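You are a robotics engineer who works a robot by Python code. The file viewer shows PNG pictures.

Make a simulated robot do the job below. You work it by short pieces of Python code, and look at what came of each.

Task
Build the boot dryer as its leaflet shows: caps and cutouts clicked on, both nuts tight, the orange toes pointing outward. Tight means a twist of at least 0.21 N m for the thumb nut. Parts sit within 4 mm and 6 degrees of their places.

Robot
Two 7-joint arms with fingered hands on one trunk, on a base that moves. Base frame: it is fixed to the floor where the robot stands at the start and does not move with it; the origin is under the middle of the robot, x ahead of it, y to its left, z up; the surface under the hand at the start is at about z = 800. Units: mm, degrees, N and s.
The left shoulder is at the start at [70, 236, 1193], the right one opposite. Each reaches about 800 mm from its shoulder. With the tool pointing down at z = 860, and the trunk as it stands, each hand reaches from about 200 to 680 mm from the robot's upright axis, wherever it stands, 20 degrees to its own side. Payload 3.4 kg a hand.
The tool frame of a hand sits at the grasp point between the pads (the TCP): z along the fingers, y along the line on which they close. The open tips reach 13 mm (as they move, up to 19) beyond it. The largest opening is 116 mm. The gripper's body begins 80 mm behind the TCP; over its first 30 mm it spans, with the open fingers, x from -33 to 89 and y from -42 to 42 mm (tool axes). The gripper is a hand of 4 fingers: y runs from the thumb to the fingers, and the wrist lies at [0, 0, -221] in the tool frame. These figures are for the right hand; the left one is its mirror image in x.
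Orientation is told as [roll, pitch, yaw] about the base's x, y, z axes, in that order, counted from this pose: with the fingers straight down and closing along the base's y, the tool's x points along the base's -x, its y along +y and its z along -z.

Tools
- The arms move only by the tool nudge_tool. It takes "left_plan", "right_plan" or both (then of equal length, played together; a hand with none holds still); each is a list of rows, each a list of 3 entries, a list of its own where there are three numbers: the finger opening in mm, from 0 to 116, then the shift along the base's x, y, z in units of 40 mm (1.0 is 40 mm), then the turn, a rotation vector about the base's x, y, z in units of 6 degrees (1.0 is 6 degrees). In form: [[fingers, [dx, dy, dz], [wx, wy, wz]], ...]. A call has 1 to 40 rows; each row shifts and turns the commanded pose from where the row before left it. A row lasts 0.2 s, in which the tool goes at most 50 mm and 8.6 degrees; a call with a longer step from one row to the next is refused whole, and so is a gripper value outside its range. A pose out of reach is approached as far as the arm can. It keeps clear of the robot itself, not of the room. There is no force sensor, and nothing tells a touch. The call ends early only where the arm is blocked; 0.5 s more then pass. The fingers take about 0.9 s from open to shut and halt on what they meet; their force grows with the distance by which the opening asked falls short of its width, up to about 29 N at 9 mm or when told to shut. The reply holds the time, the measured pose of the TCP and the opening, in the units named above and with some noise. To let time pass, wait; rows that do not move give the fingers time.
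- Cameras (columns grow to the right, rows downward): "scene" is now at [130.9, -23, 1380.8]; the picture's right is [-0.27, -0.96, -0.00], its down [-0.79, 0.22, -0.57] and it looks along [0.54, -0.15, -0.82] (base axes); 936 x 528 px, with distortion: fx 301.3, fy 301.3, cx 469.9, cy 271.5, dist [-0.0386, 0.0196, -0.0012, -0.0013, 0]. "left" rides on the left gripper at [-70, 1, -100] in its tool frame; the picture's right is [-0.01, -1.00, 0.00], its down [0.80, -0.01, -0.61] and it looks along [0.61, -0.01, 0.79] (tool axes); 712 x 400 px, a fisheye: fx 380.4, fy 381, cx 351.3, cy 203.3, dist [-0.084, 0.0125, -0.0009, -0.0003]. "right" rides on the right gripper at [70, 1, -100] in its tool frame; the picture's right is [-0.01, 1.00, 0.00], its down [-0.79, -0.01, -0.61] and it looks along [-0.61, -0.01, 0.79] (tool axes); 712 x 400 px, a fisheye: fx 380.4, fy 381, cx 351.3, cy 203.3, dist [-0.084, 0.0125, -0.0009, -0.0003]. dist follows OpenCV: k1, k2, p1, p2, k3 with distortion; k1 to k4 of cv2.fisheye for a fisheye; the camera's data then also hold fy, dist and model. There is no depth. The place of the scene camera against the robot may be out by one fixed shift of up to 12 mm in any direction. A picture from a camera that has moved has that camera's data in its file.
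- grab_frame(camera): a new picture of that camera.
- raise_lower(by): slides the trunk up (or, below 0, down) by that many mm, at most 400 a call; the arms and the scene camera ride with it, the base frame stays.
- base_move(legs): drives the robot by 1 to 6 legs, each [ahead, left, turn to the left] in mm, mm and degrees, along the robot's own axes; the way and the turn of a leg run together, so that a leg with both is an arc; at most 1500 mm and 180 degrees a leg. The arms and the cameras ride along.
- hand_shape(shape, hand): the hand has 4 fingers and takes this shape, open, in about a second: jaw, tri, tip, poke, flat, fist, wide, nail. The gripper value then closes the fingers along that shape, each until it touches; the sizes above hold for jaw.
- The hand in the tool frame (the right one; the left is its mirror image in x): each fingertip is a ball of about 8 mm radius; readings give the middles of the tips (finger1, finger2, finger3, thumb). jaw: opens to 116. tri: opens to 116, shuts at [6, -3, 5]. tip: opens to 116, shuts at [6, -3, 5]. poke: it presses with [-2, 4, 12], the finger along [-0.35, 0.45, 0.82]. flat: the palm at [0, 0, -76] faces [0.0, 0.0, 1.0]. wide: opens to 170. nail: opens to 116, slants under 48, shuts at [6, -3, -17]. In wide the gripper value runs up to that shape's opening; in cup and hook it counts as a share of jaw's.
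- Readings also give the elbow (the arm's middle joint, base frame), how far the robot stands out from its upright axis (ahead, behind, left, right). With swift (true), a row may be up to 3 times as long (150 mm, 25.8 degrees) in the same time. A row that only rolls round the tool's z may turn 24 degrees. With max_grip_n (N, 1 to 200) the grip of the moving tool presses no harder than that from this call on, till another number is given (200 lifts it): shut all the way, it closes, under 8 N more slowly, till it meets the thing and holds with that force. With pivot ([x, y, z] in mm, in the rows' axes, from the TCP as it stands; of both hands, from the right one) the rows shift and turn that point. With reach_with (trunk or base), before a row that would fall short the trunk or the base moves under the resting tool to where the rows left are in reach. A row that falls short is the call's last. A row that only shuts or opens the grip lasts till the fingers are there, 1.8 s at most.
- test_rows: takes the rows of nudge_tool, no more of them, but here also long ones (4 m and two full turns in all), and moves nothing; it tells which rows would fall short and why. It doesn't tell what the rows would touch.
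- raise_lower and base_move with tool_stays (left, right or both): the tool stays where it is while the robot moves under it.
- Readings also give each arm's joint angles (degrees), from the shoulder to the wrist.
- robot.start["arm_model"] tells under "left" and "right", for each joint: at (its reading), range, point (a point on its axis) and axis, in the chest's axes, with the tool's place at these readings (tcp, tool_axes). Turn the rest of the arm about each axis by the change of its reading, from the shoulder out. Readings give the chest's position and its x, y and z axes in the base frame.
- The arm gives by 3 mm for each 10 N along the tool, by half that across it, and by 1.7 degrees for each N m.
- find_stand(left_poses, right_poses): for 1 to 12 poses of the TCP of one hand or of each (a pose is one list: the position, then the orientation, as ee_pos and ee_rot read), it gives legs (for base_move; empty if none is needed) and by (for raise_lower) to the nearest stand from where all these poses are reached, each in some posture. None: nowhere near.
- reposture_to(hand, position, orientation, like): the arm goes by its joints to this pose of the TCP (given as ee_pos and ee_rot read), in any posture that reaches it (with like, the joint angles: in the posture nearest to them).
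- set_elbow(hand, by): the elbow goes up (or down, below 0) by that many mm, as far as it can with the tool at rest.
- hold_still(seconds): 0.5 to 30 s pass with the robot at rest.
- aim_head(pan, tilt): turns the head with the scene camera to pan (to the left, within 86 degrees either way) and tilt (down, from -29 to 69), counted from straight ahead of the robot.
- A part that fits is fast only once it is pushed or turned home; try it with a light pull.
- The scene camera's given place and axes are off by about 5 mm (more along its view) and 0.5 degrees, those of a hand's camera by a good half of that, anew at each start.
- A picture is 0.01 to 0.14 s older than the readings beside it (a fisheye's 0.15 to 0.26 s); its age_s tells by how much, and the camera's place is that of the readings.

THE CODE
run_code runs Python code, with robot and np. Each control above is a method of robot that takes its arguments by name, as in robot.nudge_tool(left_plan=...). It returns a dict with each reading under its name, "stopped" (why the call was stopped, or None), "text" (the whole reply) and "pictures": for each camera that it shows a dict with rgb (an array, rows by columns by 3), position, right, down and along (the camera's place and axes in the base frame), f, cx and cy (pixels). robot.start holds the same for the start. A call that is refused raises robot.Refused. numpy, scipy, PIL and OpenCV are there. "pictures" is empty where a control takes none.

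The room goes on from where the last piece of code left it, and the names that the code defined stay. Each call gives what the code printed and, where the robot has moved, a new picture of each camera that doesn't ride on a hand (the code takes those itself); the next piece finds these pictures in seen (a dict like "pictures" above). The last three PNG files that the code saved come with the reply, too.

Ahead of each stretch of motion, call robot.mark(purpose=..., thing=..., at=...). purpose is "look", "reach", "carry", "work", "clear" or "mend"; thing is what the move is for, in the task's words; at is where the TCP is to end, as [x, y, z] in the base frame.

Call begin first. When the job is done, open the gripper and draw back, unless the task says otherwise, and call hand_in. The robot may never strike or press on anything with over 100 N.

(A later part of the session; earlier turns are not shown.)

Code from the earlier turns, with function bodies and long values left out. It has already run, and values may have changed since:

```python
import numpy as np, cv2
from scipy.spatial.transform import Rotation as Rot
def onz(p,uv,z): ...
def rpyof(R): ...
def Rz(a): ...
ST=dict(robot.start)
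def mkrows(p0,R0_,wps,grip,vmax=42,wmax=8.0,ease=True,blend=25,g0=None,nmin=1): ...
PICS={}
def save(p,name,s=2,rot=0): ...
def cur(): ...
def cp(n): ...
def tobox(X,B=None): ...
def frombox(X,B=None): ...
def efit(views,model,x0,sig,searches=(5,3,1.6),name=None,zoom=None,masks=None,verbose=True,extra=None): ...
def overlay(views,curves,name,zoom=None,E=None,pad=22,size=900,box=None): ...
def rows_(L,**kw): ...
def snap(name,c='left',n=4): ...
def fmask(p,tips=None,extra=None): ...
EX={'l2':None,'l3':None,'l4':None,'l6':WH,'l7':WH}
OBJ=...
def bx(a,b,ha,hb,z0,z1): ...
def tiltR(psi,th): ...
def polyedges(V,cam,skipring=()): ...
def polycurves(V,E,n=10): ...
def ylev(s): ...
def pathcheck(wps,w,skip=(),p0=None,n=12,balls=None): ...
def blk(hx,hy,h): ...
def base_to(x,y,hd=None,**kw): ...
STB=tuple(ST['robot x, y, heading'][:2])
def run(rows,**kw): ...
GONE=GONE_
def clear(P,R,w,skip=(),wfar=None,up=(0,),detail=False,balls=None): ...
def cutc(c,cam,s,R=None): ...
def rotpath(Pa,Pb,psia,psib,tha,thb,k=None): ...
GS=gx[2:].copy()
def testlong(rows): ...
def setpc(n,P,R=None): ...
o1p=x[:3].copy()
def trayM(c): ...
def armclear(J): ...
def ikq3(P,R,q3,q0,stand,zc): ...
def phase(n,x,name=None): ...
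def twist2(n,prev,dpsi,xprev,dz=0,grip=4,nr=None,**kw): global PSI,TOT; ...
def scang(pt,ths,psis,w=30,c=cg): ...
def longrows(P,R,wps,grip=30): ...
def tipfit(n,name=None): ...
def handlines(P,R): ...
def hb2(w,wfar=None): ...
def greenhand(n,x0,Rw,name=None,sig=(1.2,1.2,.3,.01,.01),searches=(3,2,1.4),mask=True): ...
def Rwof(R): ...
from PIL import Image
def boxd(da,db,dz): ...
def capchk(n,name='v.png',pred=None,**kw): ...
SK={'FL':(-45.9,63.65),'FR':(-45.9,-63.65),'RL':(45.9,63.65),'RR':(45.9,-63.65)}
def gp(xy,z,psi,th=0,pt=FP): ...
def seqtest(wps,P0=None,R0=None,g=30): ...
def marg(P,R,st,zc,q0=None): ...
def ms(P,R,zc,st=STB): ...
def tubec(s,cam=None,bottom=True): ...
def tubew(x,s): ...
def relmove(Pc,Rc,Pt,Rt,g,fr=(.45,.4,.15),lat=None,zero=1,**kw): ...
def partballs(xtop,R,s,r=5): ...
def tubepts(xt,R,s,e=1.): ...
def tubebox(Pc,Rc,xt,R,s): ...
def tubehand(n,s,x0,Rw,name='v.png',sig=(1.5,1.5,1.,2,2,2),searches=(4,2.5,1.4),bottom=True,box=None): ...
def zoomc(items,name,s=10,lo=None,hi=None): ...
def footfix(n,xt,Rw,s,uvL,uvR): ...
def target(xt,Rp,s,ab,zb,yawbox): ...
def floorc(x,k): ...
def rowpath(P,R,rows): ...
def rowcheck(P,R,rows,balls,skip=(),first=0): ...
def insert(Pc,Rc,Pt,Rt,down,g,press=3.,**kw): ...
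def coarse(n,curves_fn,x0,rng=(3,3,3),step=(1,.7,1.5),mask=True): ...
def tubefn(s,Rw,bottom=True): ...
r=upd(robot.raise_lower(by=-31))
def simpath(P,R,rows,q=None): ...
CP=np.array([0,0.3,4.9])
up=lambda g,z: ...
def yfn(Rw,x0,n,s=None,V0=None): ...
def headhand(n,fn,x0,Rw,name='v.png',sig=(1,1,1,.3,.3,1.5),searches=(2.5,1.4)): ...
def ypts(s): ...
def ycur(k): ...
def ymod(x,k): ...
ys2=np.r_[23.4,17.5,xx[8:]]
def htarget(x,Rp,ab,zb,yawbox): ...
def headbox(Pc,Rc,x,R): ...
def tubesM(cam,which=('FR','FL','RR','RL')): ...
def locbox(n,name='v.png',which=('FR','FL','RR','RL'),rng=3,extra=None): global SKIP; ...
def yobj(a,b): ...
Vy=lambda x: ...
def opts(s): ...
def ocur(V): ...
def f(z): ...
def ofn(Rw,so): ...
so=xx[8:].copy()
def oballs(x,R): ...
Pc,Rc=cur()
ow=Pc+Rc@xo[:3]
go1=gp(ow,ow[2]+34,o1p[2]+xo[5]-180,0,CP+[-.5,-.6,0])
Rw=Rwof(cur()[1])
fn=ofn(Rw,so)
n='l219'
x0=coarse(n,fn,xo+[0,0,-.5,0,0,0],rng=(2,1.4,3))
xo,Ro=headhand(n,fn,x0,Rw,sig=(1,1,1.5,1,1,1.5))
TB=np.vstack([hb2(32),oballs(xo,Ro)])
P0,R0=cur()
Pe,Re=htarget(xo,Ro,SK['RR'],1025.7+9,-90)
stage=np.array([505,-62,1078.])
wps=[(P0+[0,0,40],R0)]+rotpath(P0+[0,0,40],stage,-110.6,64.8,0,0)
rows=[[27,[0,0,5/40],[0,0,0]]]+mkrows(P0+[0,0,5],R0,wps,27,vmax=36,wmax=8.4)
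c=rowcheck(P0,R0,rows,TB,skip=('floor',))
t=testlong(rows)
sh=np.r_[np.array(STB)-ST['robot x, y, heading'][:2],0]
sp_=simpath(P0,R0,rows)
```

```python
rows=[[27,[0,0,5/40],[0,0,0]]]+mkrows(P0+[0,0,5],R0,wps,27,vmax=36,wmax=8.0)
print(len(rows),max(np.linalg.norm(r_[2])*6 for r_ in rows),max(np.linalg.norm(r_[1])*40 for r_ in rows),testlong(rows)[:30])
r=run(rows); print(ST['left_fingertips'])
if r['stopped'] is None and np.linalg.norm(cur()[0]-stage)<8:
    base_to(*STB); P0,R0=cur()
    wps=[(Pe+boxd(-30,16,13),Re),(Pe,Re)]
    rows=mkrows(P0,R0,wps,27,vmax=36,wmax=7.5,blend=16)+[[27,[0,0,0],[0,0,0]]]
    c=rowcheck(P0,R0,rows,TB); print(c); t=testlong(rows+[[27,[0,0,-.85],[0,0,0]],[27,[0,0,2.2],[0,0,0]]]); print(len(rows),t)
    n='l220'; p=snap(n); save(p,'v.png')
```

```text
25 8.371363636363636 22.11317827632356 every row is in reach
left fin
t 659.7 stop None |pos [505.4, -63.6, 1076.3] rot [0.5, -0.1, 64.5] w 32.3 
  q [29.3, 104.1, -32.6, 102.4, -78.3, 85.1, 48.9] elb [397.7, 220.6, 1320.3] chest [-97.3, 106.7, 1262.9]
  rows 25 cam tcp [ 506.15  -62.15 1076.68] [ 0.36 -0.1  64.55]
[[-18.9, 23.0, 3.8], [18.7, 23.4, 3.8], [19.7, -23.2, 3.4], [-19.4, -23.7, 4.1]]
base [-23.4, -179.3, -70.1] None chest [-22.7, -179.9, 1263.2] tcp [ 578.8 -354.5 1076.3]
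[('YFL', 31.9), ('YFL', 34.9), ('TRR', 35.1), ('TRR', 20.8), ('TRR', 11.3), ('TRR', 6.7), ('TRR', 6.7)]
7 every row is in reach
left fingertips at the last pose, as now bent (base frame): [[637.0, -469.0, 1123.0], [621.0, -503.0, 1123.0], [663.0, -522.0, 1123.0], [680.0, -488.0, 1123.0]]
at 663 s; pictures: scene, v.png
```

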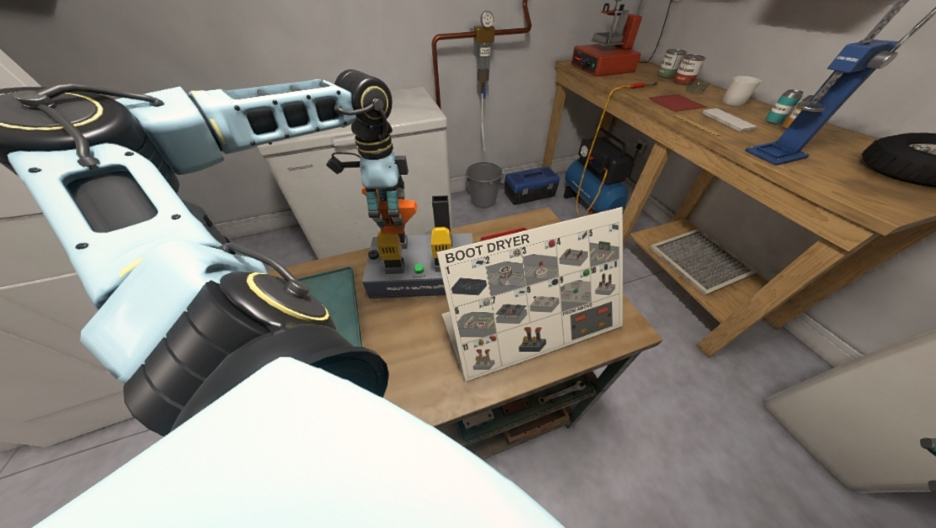

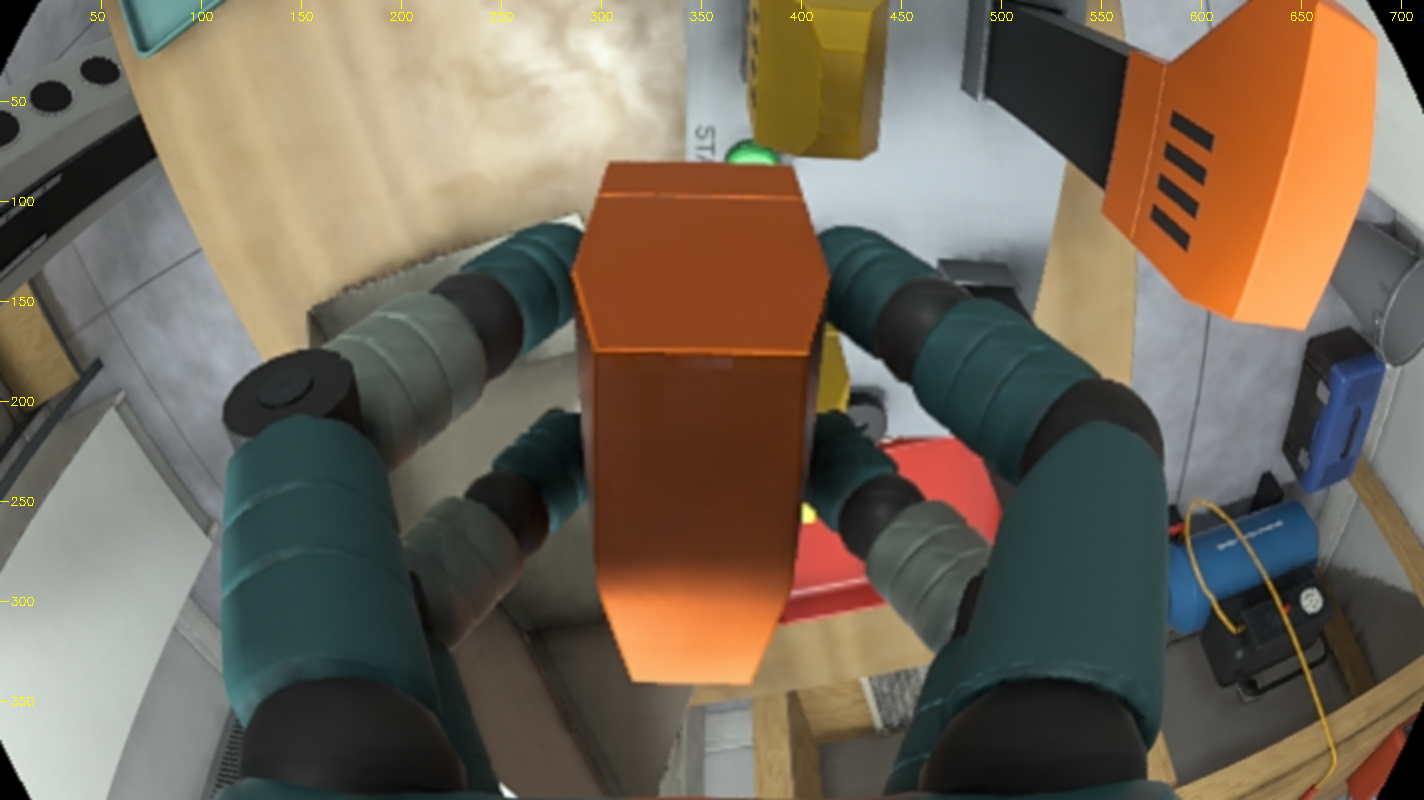

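```python
Pe2=Pe+boxd(2,-5,0.5)
wps=[(Pe2+boxd(-30,16,13),Re),(Pe2,Re)]
rows=mkrows(P0,R0,wps,27,vmax=36,wmax=7.5,blend=16)+[[27,[0,0,0],[0,0,0]]]
t=testlong(rows+[[27,[0,0,-.85],[0,0,0]]]); print(t[:60])
if 'fall short' not in t:
    run(rows); n='l221'; p=snap(n); print(ST['left_fingertips']); save(p,'v3.png')
    xo0=xo.copy(); xo,Ro=headhand(n,fn,xo,Rw,name='v2.png',sig=(1,1,1.5,1,1,1.5))
    EX[n]=opts(so).reshape(-1,3)*1.04@Ro.T+xo[:3]; setpc(n,cur()[0]+boxd(-2,1.5,0)); Pc,Rc=locbox(n,which=('RR',),rng=4); headbox(Pc,Rc,xo,Ro)
```

```text
every row is in reach
left fingertips at the last pose, as n
t 664.8 stop None |pos [648.6, -501.6, 1071.7] rot [0.0, 0.5, 65.1] w 32.7 
  q [67.9, 53.6, -38.5, 53.7, -121.1, 106.9, 34.7] elb [475.4, -258.8, 1218.8] chest [-22.6, -181.4, 1263.6]
  rows 7 cam tcp [ 648.31 -501.76 1072.21] [-0.16  0.58 65.03]
[[-18.9, 23.0, 3.8], [18.7, 23.4, 3.8], [19.7, -23.2, 3.4], [-19.2, -22.6, 4.3]]
fit [-1.06 -0.44 36.94  0.22 -0.03 -0.79] n 95 med|r| 0.2 inl 0.91
grid [[40.5, -0.8, 2.0, -2.0], [40.3, -0.8, 1.6, -2.0], [40.1, -1.2, 1.6, -2.0]]
l221 [-2.95 -3.22 -1.46  0.02 -0.01  0.02] n 93 med 0.18
  tcp in box [  45.72  -68.58 1071.35] [-0.17  0.55 65.01]
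bottom [  46.26  -67.87 1034.4 ] axis [-0.33  0.5 ] yaw -90.13391866844793
at 665 s; pictures: scene, v3.png, v2.png, v.png
```

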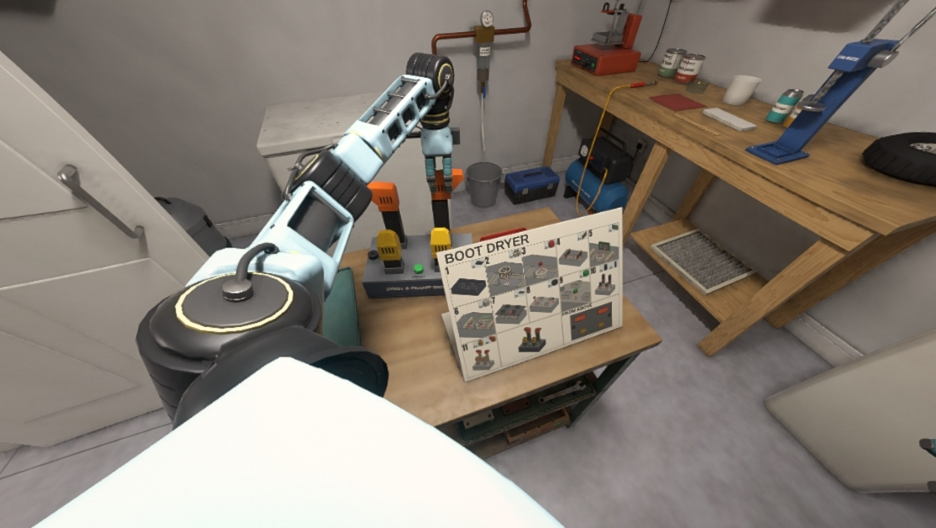

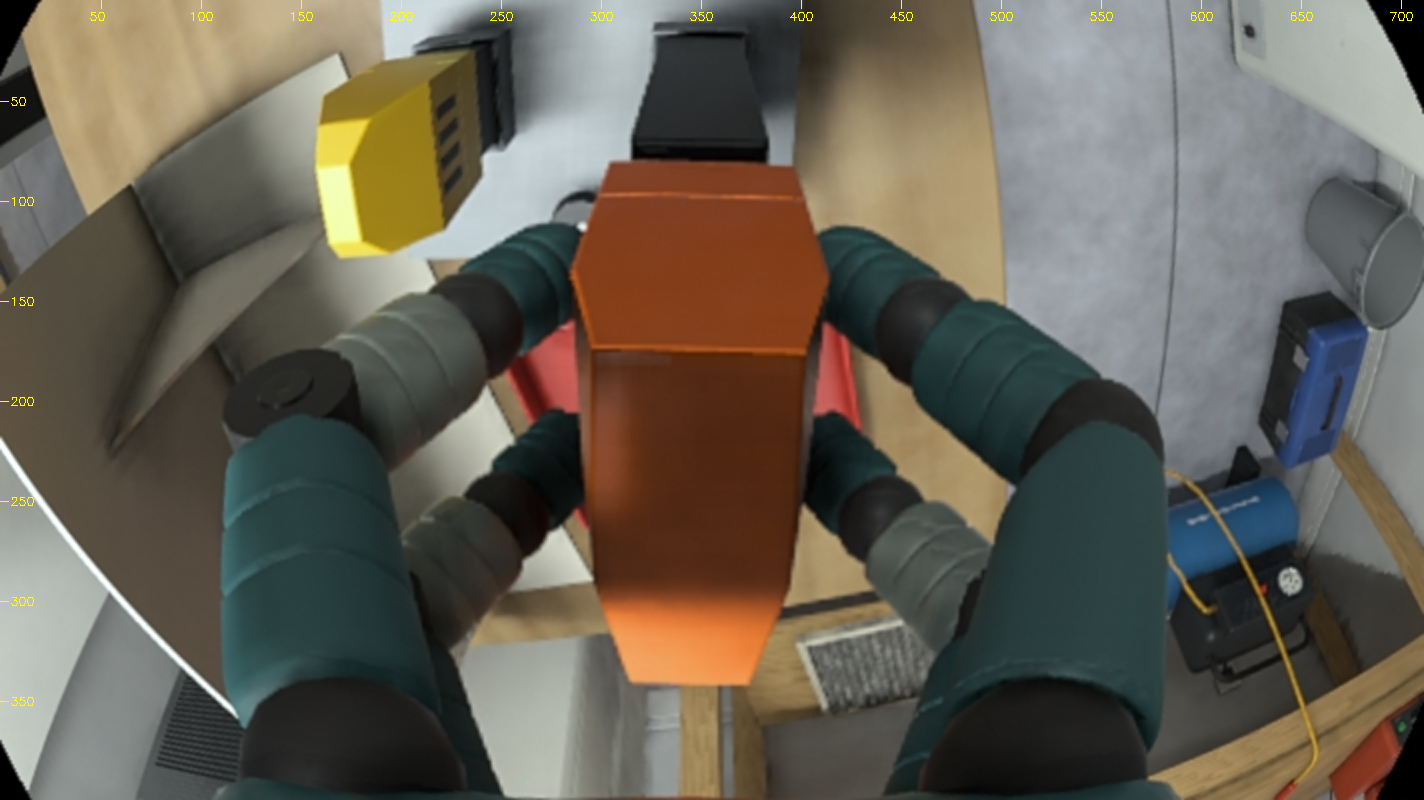

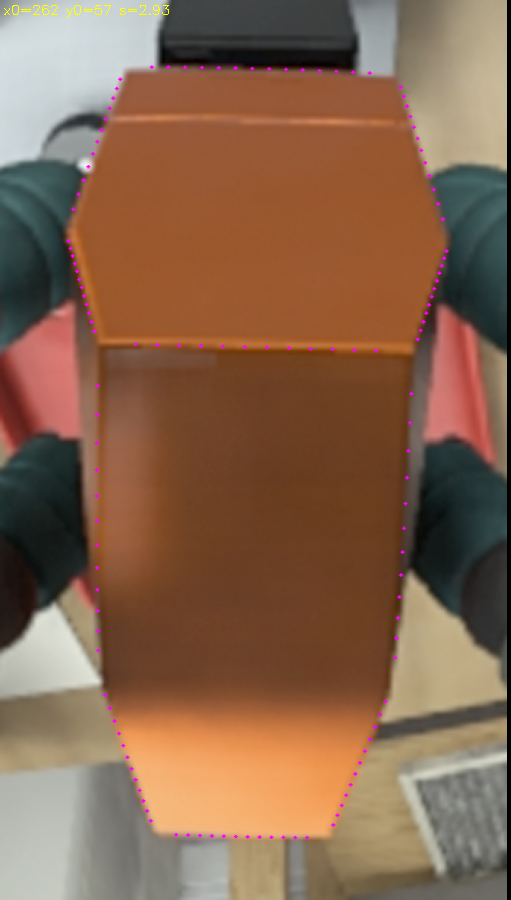

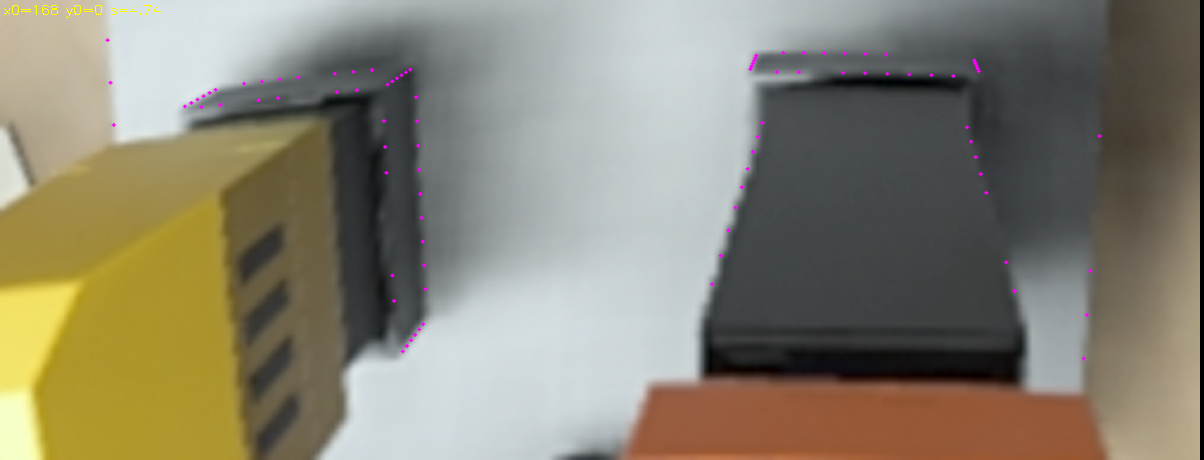

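```python
q=cp('l221'); e=[tobox(onz(q,uvp,1023.2)) for uvp in ((316.1,68.0),(384,68.8))]; print(e); tt=np.mean(e,0)[:2]-[0,19.85-.3]; print(tt)
xo=xo+[.2,0,.5,0,0,0]
Pt,Rt=htarget(xo,Ro,tt,1029.8,-90)
relmove(Pc,Rc,Pt,Rt,27,fr=(.5,.5),lat=(.8,.2))
n='l222'; p=snap(n); EX[n]=opts(so).reshape(-1,3)*1.04@Ro.T+xo[:3]; setpc(n,Pt); Pc,Rc=locbox(n,which=('RR',),rng=3.6); headbox(Pc,Rc,xo,Ro)
```

```text
[array([  32.48,  -43.18, 1023.2 ]), array([  59.76,  -42.85, 1023.2 ])]
[ 46.12 -62.57]
d [ 2.3   4.64 -4.1 ] w [0.59 0.08 0.13]
t 665.7 stop None |pos [654.1, -497.7, 1068.5] rot [-0.1, 0.1, 65.7] w 32.7 
  q [67.5, 54.2, -38.7, 53.6, -121.2, 106.7, 34.6] elb [477.6, -255.1, 1220.3] chest [-22.6, -181.3, 1263.6]
  cam tcp [ 652.29 -495.83 1069.6 ] [-0.14 -0.01 65.63]
grid [[43.5, 2.4, 0.8, -2.0], [43.2, 2.4, 0.8, -1.0], [43.1, 2.4, 1.2, 1.0]]
l222 [-1.8  -3.1  -0.75  0.01  0.01  0.08] n 95 med 0.19
  tcp in box [  47.91  -62.04 1068.3 ] [-0.19 -0.01 65.57]
bottom [  48.46  -61.16 1030.86] axis [-0.35 -0.07] yaw -89.56555559417183
at 666 s; pictures: scene, v.png
```

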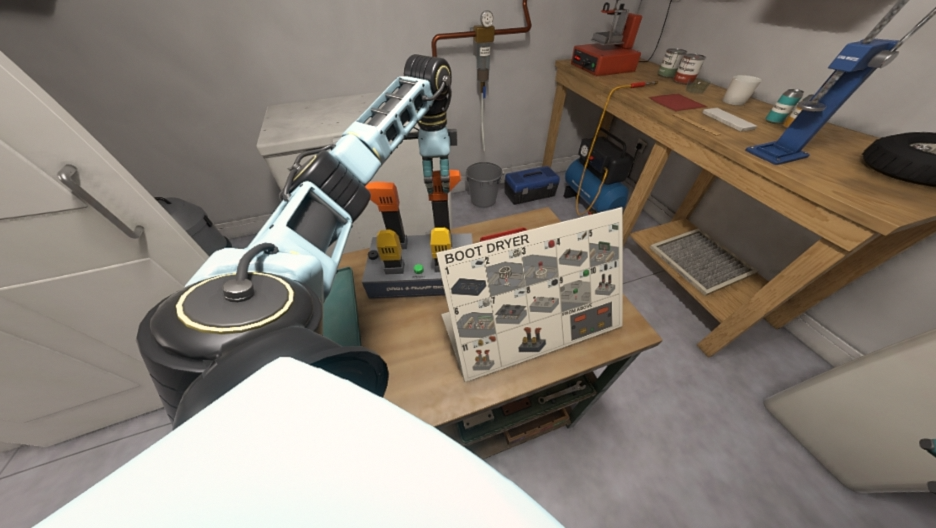

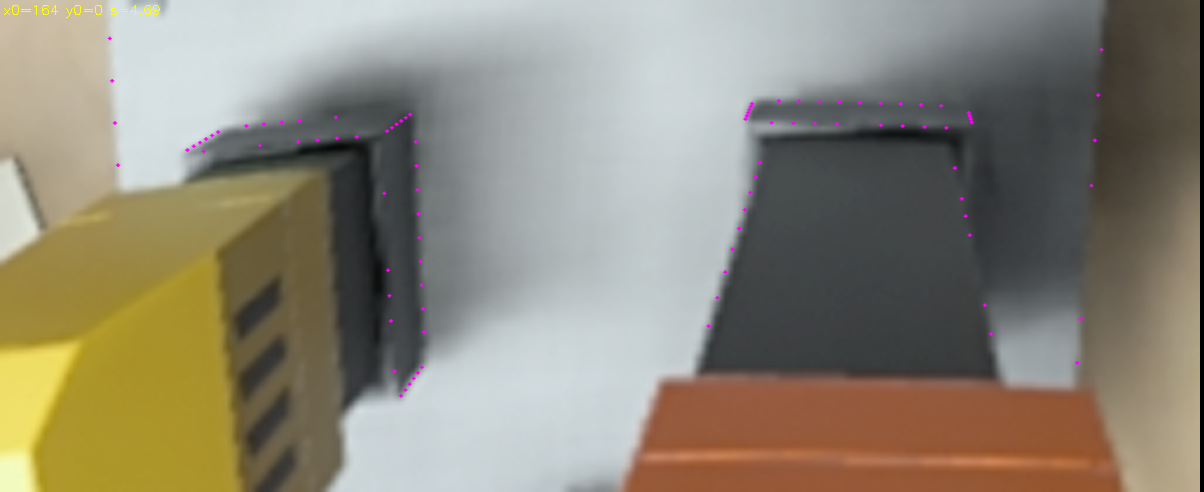

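```python
n='l223'; p=snap(n); EX[n]=EX['l222']; setpc(n,Pc); Pc,Rc=locbox(n,which=('RR',),rng=2.4,name=None); headbox(Pc,Rc,xo,Ro)
zoomc([(n,(295,10,410,100))],'v.png',s=9,lo=20,hi=200)
```

```text
grid [[41.9, 0.4, -0.4, -2.0], [41.4, 0.4, -0.4, -1.0], [41.3, 0.4, -0.8, -2.0]]
l223 [-1.81 -3.15 -0.68  0.01  0.    0.08] n 95 med 0.19
  tcp in box [  47.9   -62.05 1068.21] [-0.2  -0.01 65.57]
bottom [  48.45  -61.17 1030.77] axis [-0.35 -0.07] yaw -89.5688367408954
at 666 s; pictures: v.png
```

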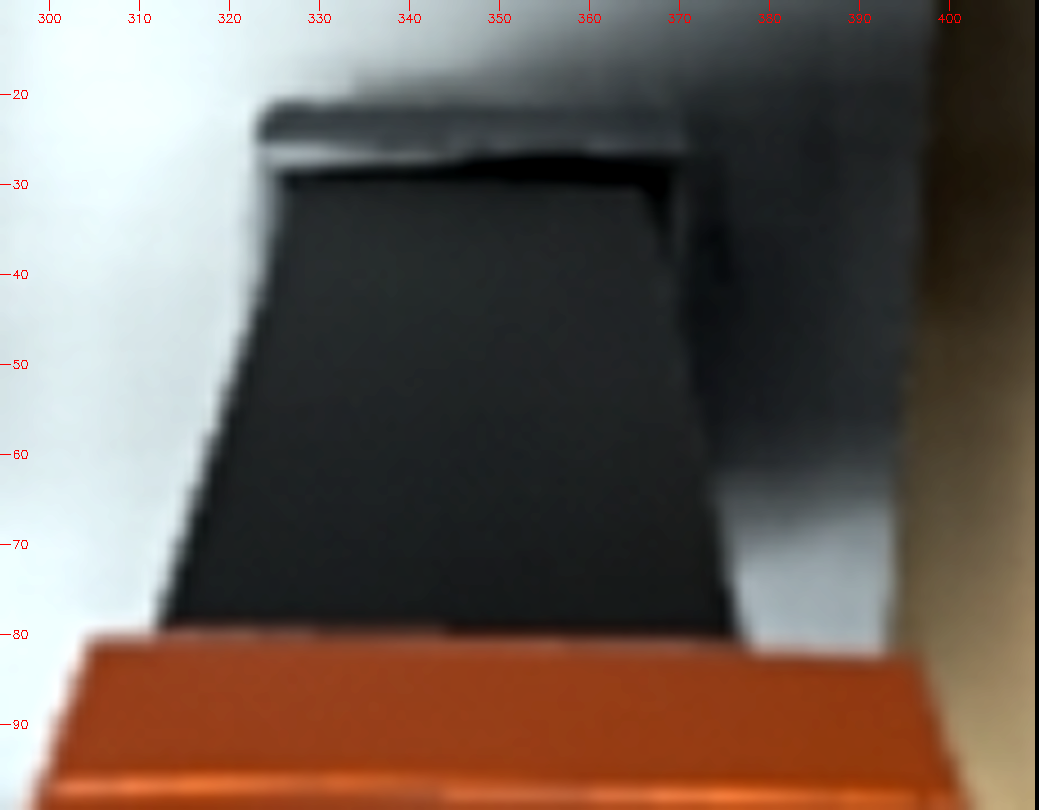

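```python
rows_([(27,boxd(-2.1,-1.3,-1.3),[0,0,-.3],1),(27,[0,0,0],[0,0,0],1)])
n='l224'; p=snap(n); EX[n]=EX['l222']; setpc(n,Pc+boxd(-2.1,-1.3,-1.3)); Pc,Rc=locbox(n,which=('RR',),rng=3.2); headbox(Pc,Rc,xo,Ro)
```

```text
t 666.5 stop None |pos [650.2, -497.3, 1066.4] rot [-0.1, -0.1, 65.1] w 32.7 
  q [66.7, 54.5, -38.5, 54.7, -120.7, 106.7, 34.8] elb [475.3, -254.7, 1214.9] chest [-22.6, -181.2, 1263.6]
  cam tcp [ 649.63 -496.11 1066.75] [-0.08 -0.13 65.05]
grid [[43.3, -0.0, -0.4, -2.0], [43.0, -0.0, -0.8, -2.0], [42.7, -0.0, -0.4, -1.0]]
l224 [-2.23 -2.81 -1.01 -0.01  0.07  0.05] n 98 med 0.21
  tcp in box [  45.36  -63.53 1065.85] [-0.16 -0.12 65.05]
bottom [  45.9   -62.58 1028.41] axis [-0.32 -0.18] yaw -90.09127470724647
at 667 s; pictures: scene, v.png
```

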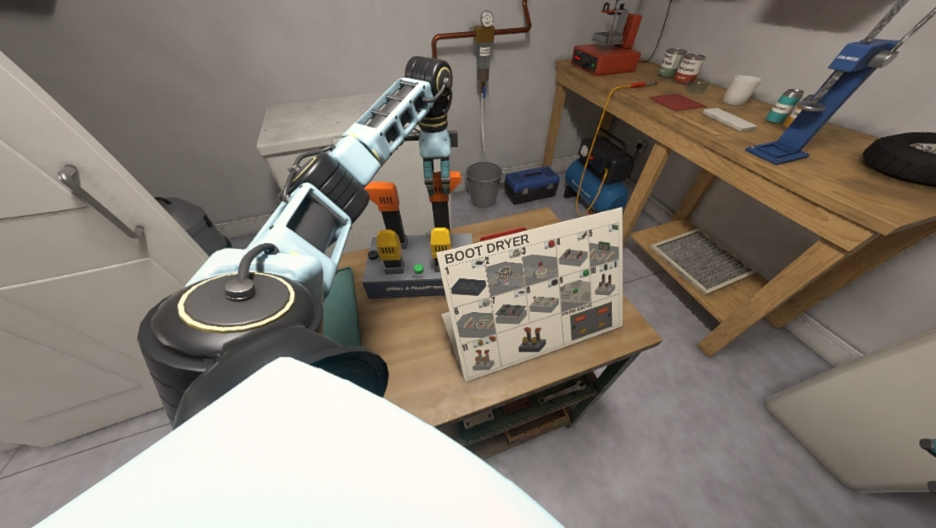

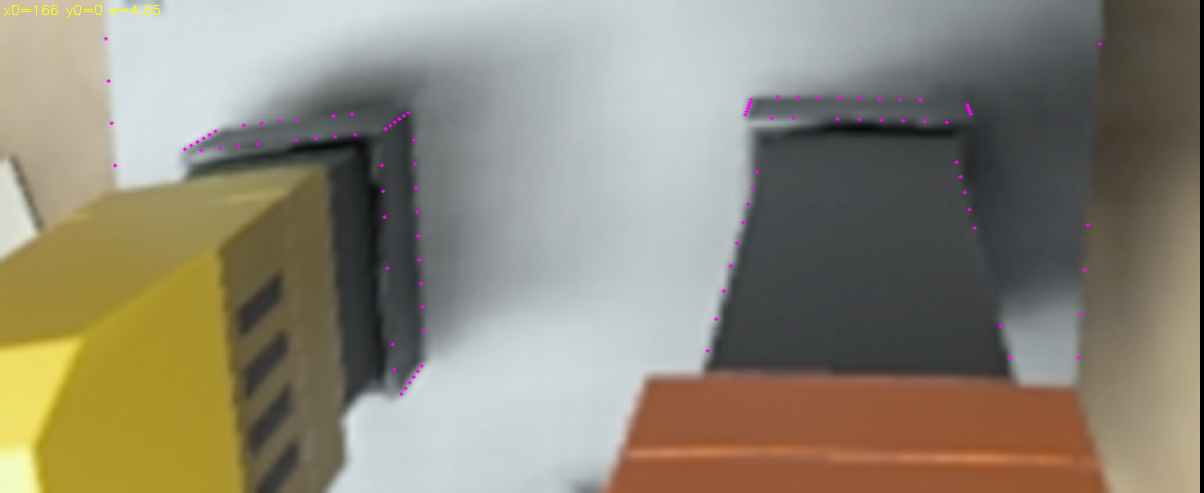

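```python
z=[0,0,0]
rows_([(27,boxd(.2,0,-2.5),z,1),(27,[0,0,-6],z,2),(27,[0,0,-11.5],z,2),(27,[0,0,-4.5],z,1),(27,z,z,1)])
zc_=Pc[2]-24.5
n='l225'; p=snap(n); print(ST['left_fingertips']); x4,R4=headhand(n,fn,xo,Rw,name='v2.png',sig=(1,1,1.5,1,1,1.5))
EX[n]=opts(so).reshape(-1,3)*1.04@R4.T+x4[:3]; setpc(n,Pc-[0,0,22]); Pc,Rc=locbox(n,which=('RR',),rng=3.6); headbox(Pc,Rc,x4,R4); print('commanded z',zc_)
```

```text
t 668.2 stop None |pos [649.6, -498.1, 1044.7] rot [-0.1, 0.0, 65.1] w 32.7 
  q [63.8, 54.6, -38.6, 54.6, -120.0, 103.8, 34.9] elb [477.8, -250.1, 1209.8] chest [-23.5, -181.2, 1264.1]
  cam tcp [ 648.91 -496.84 1045.16] [-0.07  0.05 65.17]
[[-18.9, 23.0, 3.8], [18.7, 23.4, 3.8], [19.7, -23.2, 3.4], [-19.2, -22.6, 4.3]]
fit [-0.74 -0.49 36.92  0.17 -0.25 -0.73] n 93 med|r| 0.28 inl 0.91
grid [[41.6, 0.4, -0.0, -1.0], [41.4, 0.4, -0.0, -2.0], [41.2, 0.4, 0.4, 0.0]]
l225 [-1.5  -3.89 -1.9   0.   -0.01  0.03] n 88 med 0.19
  tcp in box [  45.55  -63.08 1044.3 ] [-0.07  0.05 65.14]
bottom [  46.08  -62.37 1007.38] axis [-0.18  0.21] yaw -89.94316420933016
commanded z 1041.3517734556526
at 668 s; pictures: scene, v2.png, v.png
```

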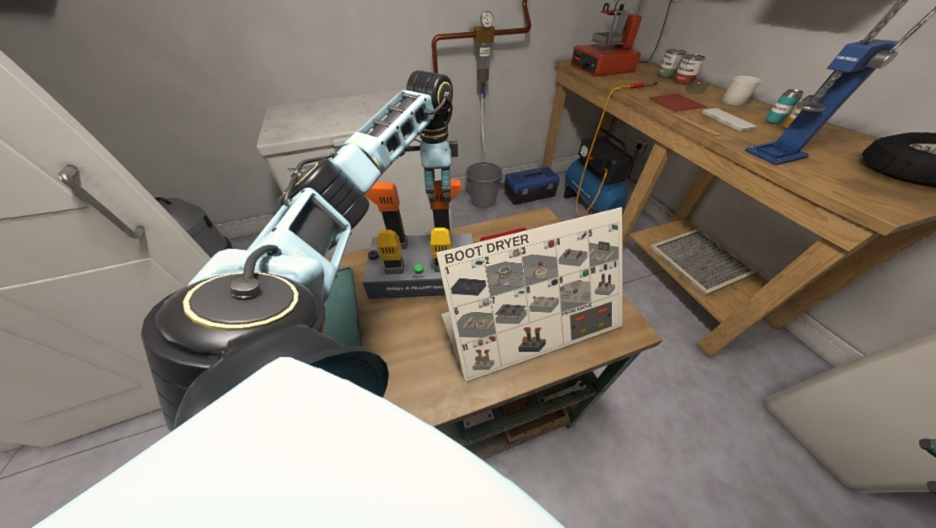

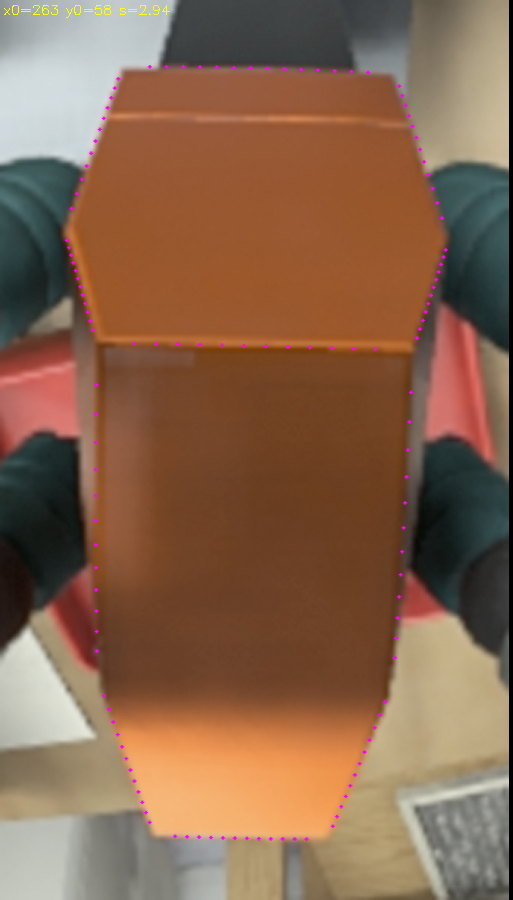

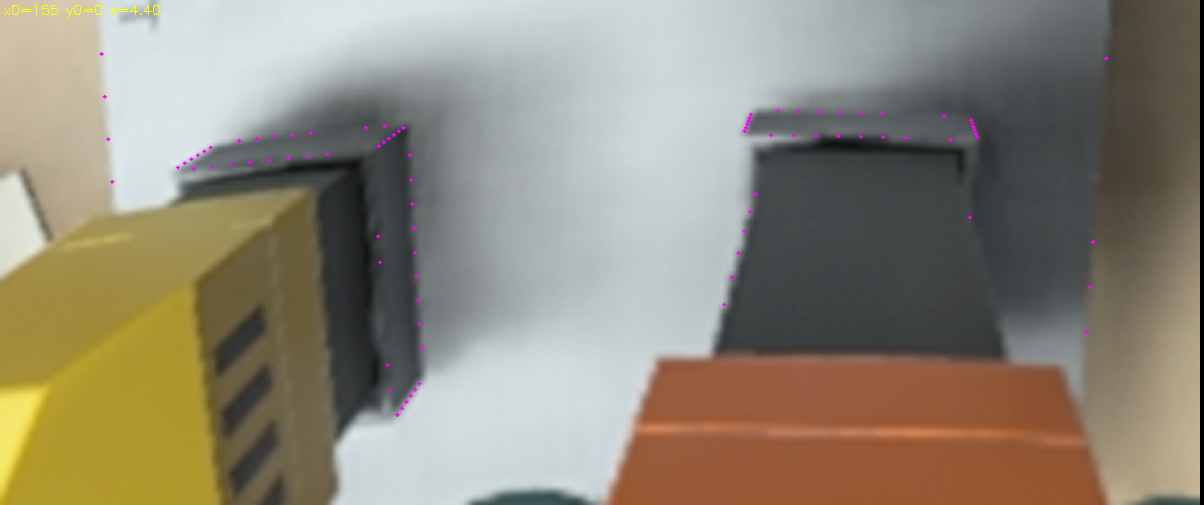

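```python
robot.mark(purpose='clear',thing='orange head',at=[560,-190,1095])
rows_([(27,boxd(0,-.6,2.7),[0,0,0],1)]); rows_([(54,[0,0,0],[0,0,0],3)],max_grip_n=200); print(ST['left_fingertips'])
OBJ['ORR']=[bx(45.9,-63.65,17.8,23.6,1007,1069),bx(45.9,-63.65-38,15,19,1028,1069)]
n='l226'; p=snap(n); save(p,'v.png')
P0,R0=cur()
wps=[(P0+[0,0,56],R0),(frombox([-40,-10,1110]),R0),(np.array([560,-190,1095.]),tiltR(85,5))]
rows=[[54,[0,0,12/40],[0,0,0]]]+mkrows(P0+[0,0,12],R0,wps,54,vmax=42,blend=14)
for r_ in rows[6:]: r_[0]=80.
c=rowcheck(Pc,Rc,rows,hb2(54)); print(c); t=testlong(rows); print(len(rows),t)
for q,e,J in simpath(P0,R0,rows)[::3]: print(q.round(),round(e,1),'elbow',J[3].round(),armclear(J))
```

```text
t 668.7 stop None |pos [650.0, -498.5, 1044.8] rot [0.0, 0.0, 65.1] w 32.6 
  q [64.0, 54.5, -38.7, 54.6, -120.1, 103.9, 34.9] elb [477.8, -250.1, 1209.8] chest [-22.0, -181.7, 1263.1]
  cam tcp [ 649.28 -497.26 1045.31] [-0.02  0.01 65.17]
t 670.2 stop None |pos [649.4, -497.3, 1044.8] rot [-0.1, -0.1, 65.1] w 54.3 
  q [64.0, 54.6, -38.7, 54.7, -120.0, 103.9, 35.0] elb [477.8, -250.1, 1209.8] chest [-21.5, -181.9, 1263.1]
  cam tcp [ 650.96 -497.5  1044.62] [-0.1   0.01 65.14]
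[[-19.3, 34.7, 4.9], [18.5, 36.3, 5.1], [19.5, -34.8, 5.4], [-18.6, -34.3, 5.0]]
[('ORR', 8.6), ('ORR', 8.6), ('ORR', 7.8), ('ORR', 20.9), ('ORR', 25.2), ('ORL', 48.5), ('ORL', 65.3), ('ORL', 82.5), ('YFL', 87.5), ('YFL', 104.1), ('YFL', 127.9)]
11 every row is in reach
left fingertips at the last pose, as now bent (base frame): [[525.0, -168.0, 1090.0], [521.0, -206.0, 1093.0], [592.0, -212.0, 1093.0], [595.0, -174.0, 1090.0]]
[  66.   54.  -39.   54. -121.  105.   35.] 0.0 elbow [ 479. -254. 1212.] [137. 144.]
[  58.   67.  -34.   76. -109.  112.   45.] 0.0 elbow [ 495. -190. 1220.] [193. 190.]
[ 50. 107. -48. 105. -78.  89.  55.] 0.0 elbow [ 465.  -42. 1315.] [300. 252.]
[ 61. 135. -68. 119. -69.  77.  49.] 0.0 elbow [ 374.   47. 1355.] [303. 294.]
at 670 s; pictures: scene, v.png
```

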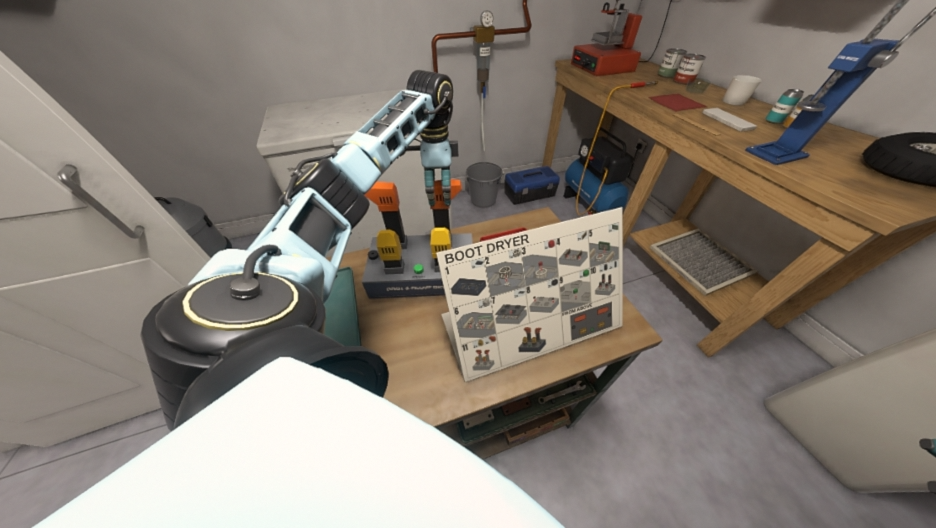

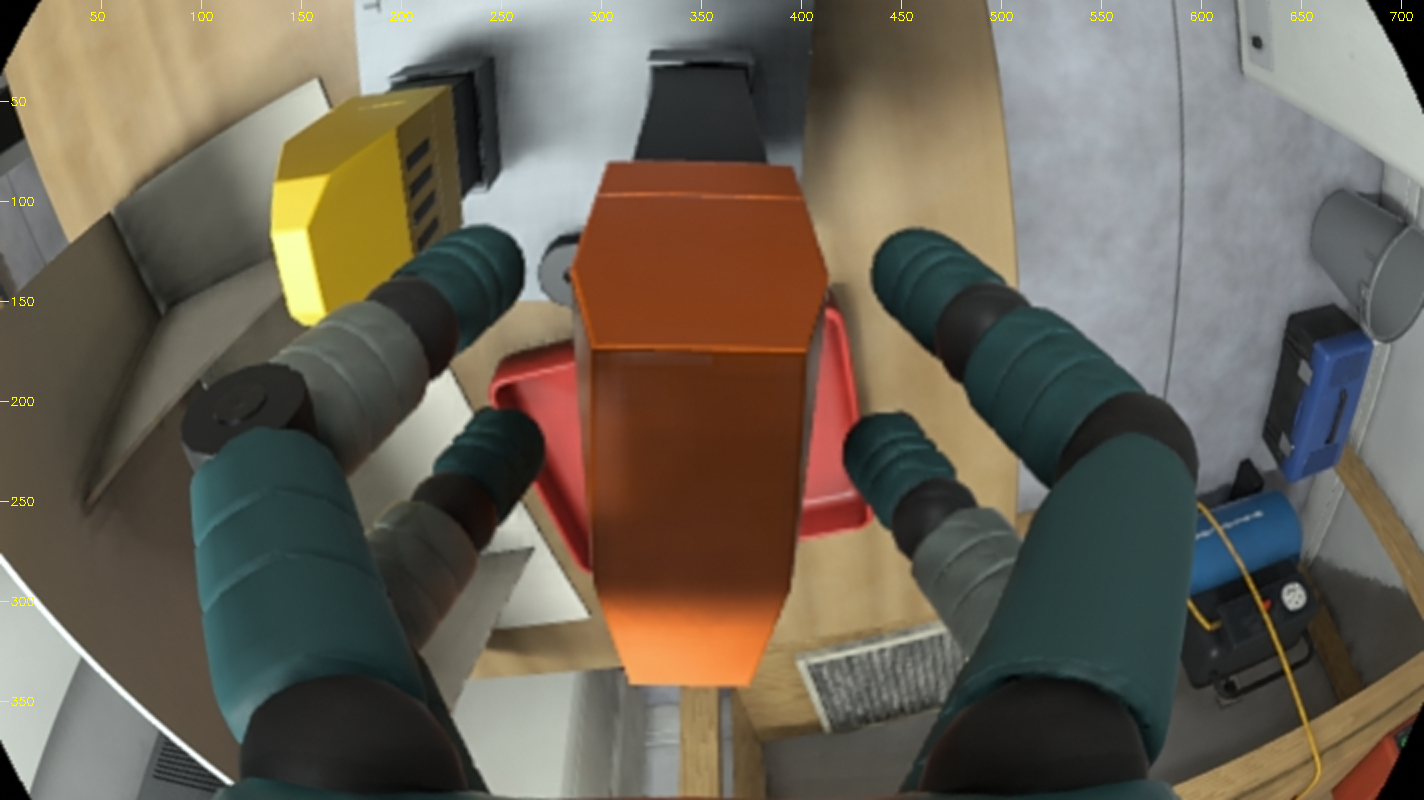

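```python
wps=[(P0+[0,0,56],R0),(frombox([-40,-10,1110]),tiltR(70,0)),(np.array([550,-185,1085.]),tiltR(108,6))]
rows=[[54,[0,0,12/40],[0,0,0]]]+mkrows(P0+[0,0,12],R0,wps,54,vmax=42,wmax=7.8,blend=14)
for r_ in rows[6:]: r_[0]=110.
c=rowcheck(Pc,Rc,rows,hb2(54)); print(c); t=testlong(rows); print(len(rows),t)
if 'fall short' not in t and min(v for k,v in c)>6:
    run(rows); n='l227'; p=snap(n); save(p,'v.png')
    ims=[robot.grab_frame(camera='scene')['pictures']['scene']['rgb'].astype(float) for i in range(6)]; im=np.mean(ims,0)
    Image.fromarray(cv2.resize(im[160:320,340:520],None,fx=6,fy=6,interpolation=cv2.INTER_CUBIC).clip(0,255).astype(np.uint8)).save('v2.png')
```

```text
[('ORR', 8.6), ('ORR', 8.6), ('ORR', 7.9), ('ORR', 20.4), ('ORR', 23.7), ('ORR', 39.0), ('ORL', 59.9), ('ORL', 71.9), ('YFL', 81.5), ('YFL', 89.7), ('YFL', 112.7), ('YFL', 139.2)]
12 every row is in reach
left fingertips at the last pose, as now bent (base frame): [[509.0, -178.0, 1079.0], [520.0, -214.0, 1083.0], [587.0, -192.0, 1083.0], [576.0, -156.0, 1079.0]]
t 673.2 stop None |pos [546.7, -184.6, 1084.5] rot [0.0, 5.9, 108.0] w 109.3 
  q [61.5, 142.8, -72.7, 124.6, -69.7, 71.3, 70.9] elb [341.0, 59.7, 1366.0] chest [-23.7, -180.6, 1263.6]
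  rows 12 cam tcp [ 545.8  -184.17 1086.12] [  0.08   5.92 107.95]
at 673 s; pictures: scene, v.png, v2.png
```

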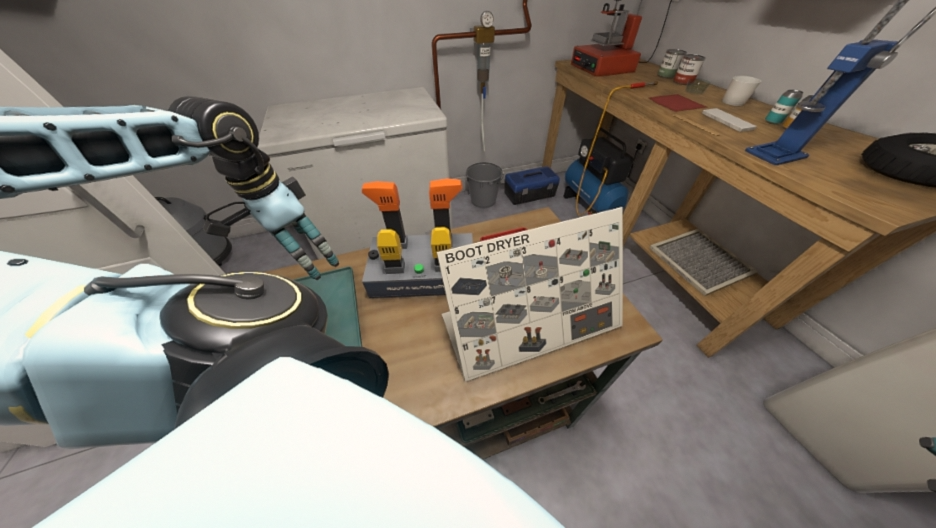

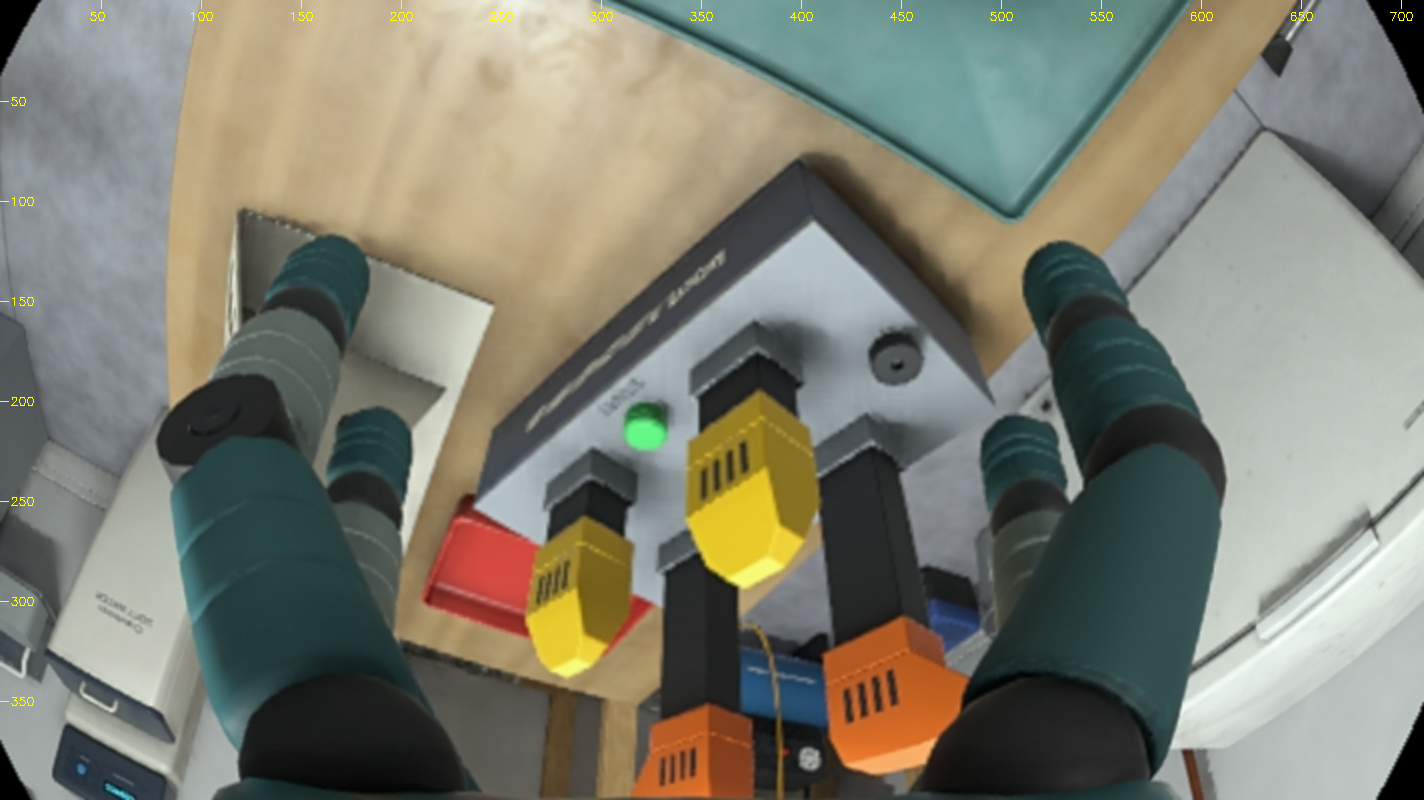

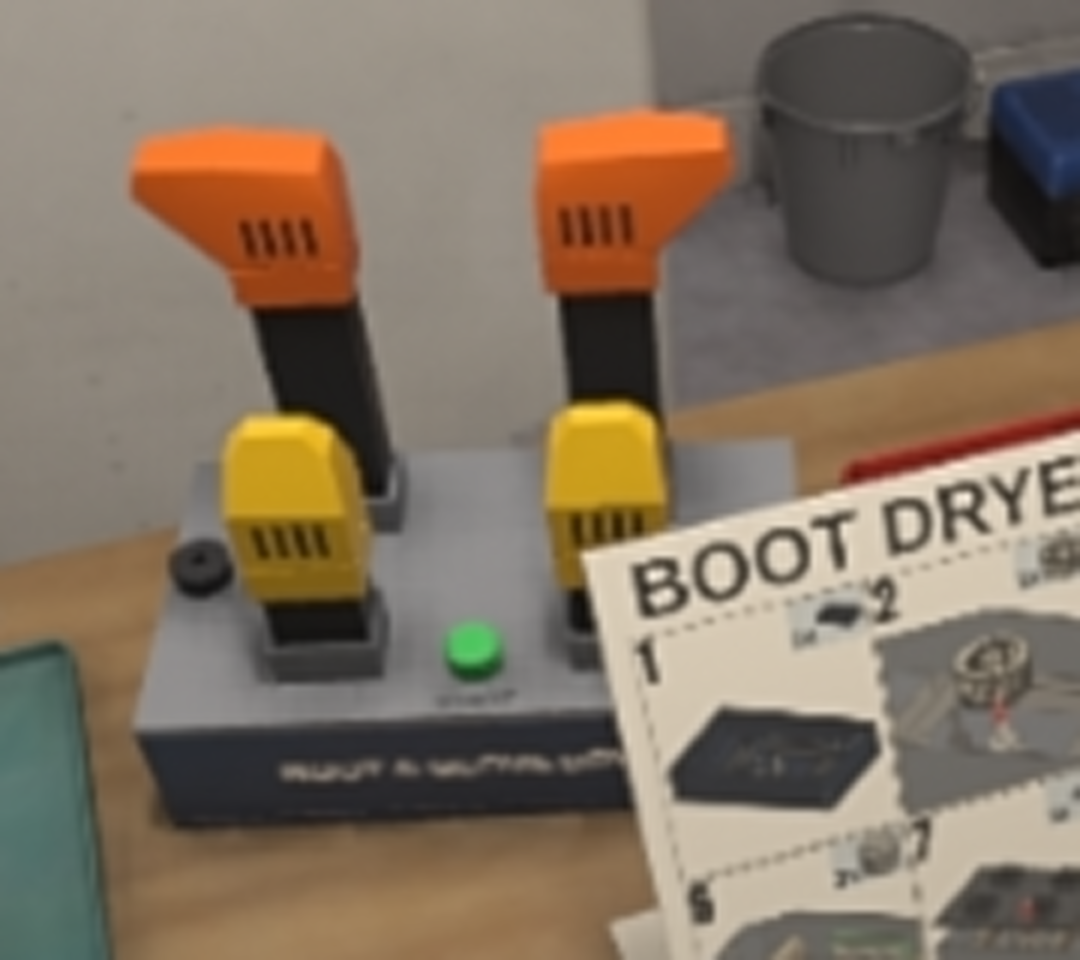

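```python
n='l227'; setpc(n,cur()[0]+boxd(-1.5,1.5,0)); Pc,Rc=locbox(n,which=(),rng=4.8,name=None); q=cp(n); cam=q['position']; m=fmask(PICS[n]); allc=[]
for k in ('FL','FR'):
    def vv(x): return frombox(ylev(ys2)@(Rz(90)@Rot.from_rotvec(x[3:6],degrees=True).as_matrix()).T+x[:3])
    x0=np.r_[SK[k],927.6,0,0,0]; E=polyedges(vv(x0),cam); print(k,end=' '); x=efit(q,lambda x,j:polycurves(vv(x),E,n=8),x0,[1.5,1.5,1.,1.5,1.5,1.5],searches=(2.5,1.4),masks=[m]); allc+=polycurves(vv(x0),E,n=6)
for k,yw_ in (('RL',90),('RR',-90)):
    V=frombox(blk(23.4,17.5,17.5)@Rz(yw_).T+[*SK[k],1007.4]); allc+=polycurves(V,polyedges(V,cam),n=6)
allc+=cutc(frombox([-57.8,0,878.9]),cam,GS)+[c for o,C in tubesM(cam) for c in C[:0]]
overlay([q],[allc],'v.png',size=950)
```

```text
grid [[94.8, 0.0, -0.8, -2.0], [94.6, 0.8, 0.0, 0.0], [94.5, 1.6, -0.8, -1.0]]
l227 [ 0.13 -1.39  0.64  0.02 -0.04  0.11] n 224 med 0.32
  tcp in box [-181.5   170.41 1084.69] [  0.04   5.91 107.84]
FL fit [-45.93  63.45 928.93  -1.15   0.74  -0.42] n 136 med|r| 0.36 inl 0.8
FR fit [-45.64 -62.89 927.48  -0.33   0.78  -0.83] n 135 med|r| 0.22 inl 0.94
at 673 s; pictures: v.png
```

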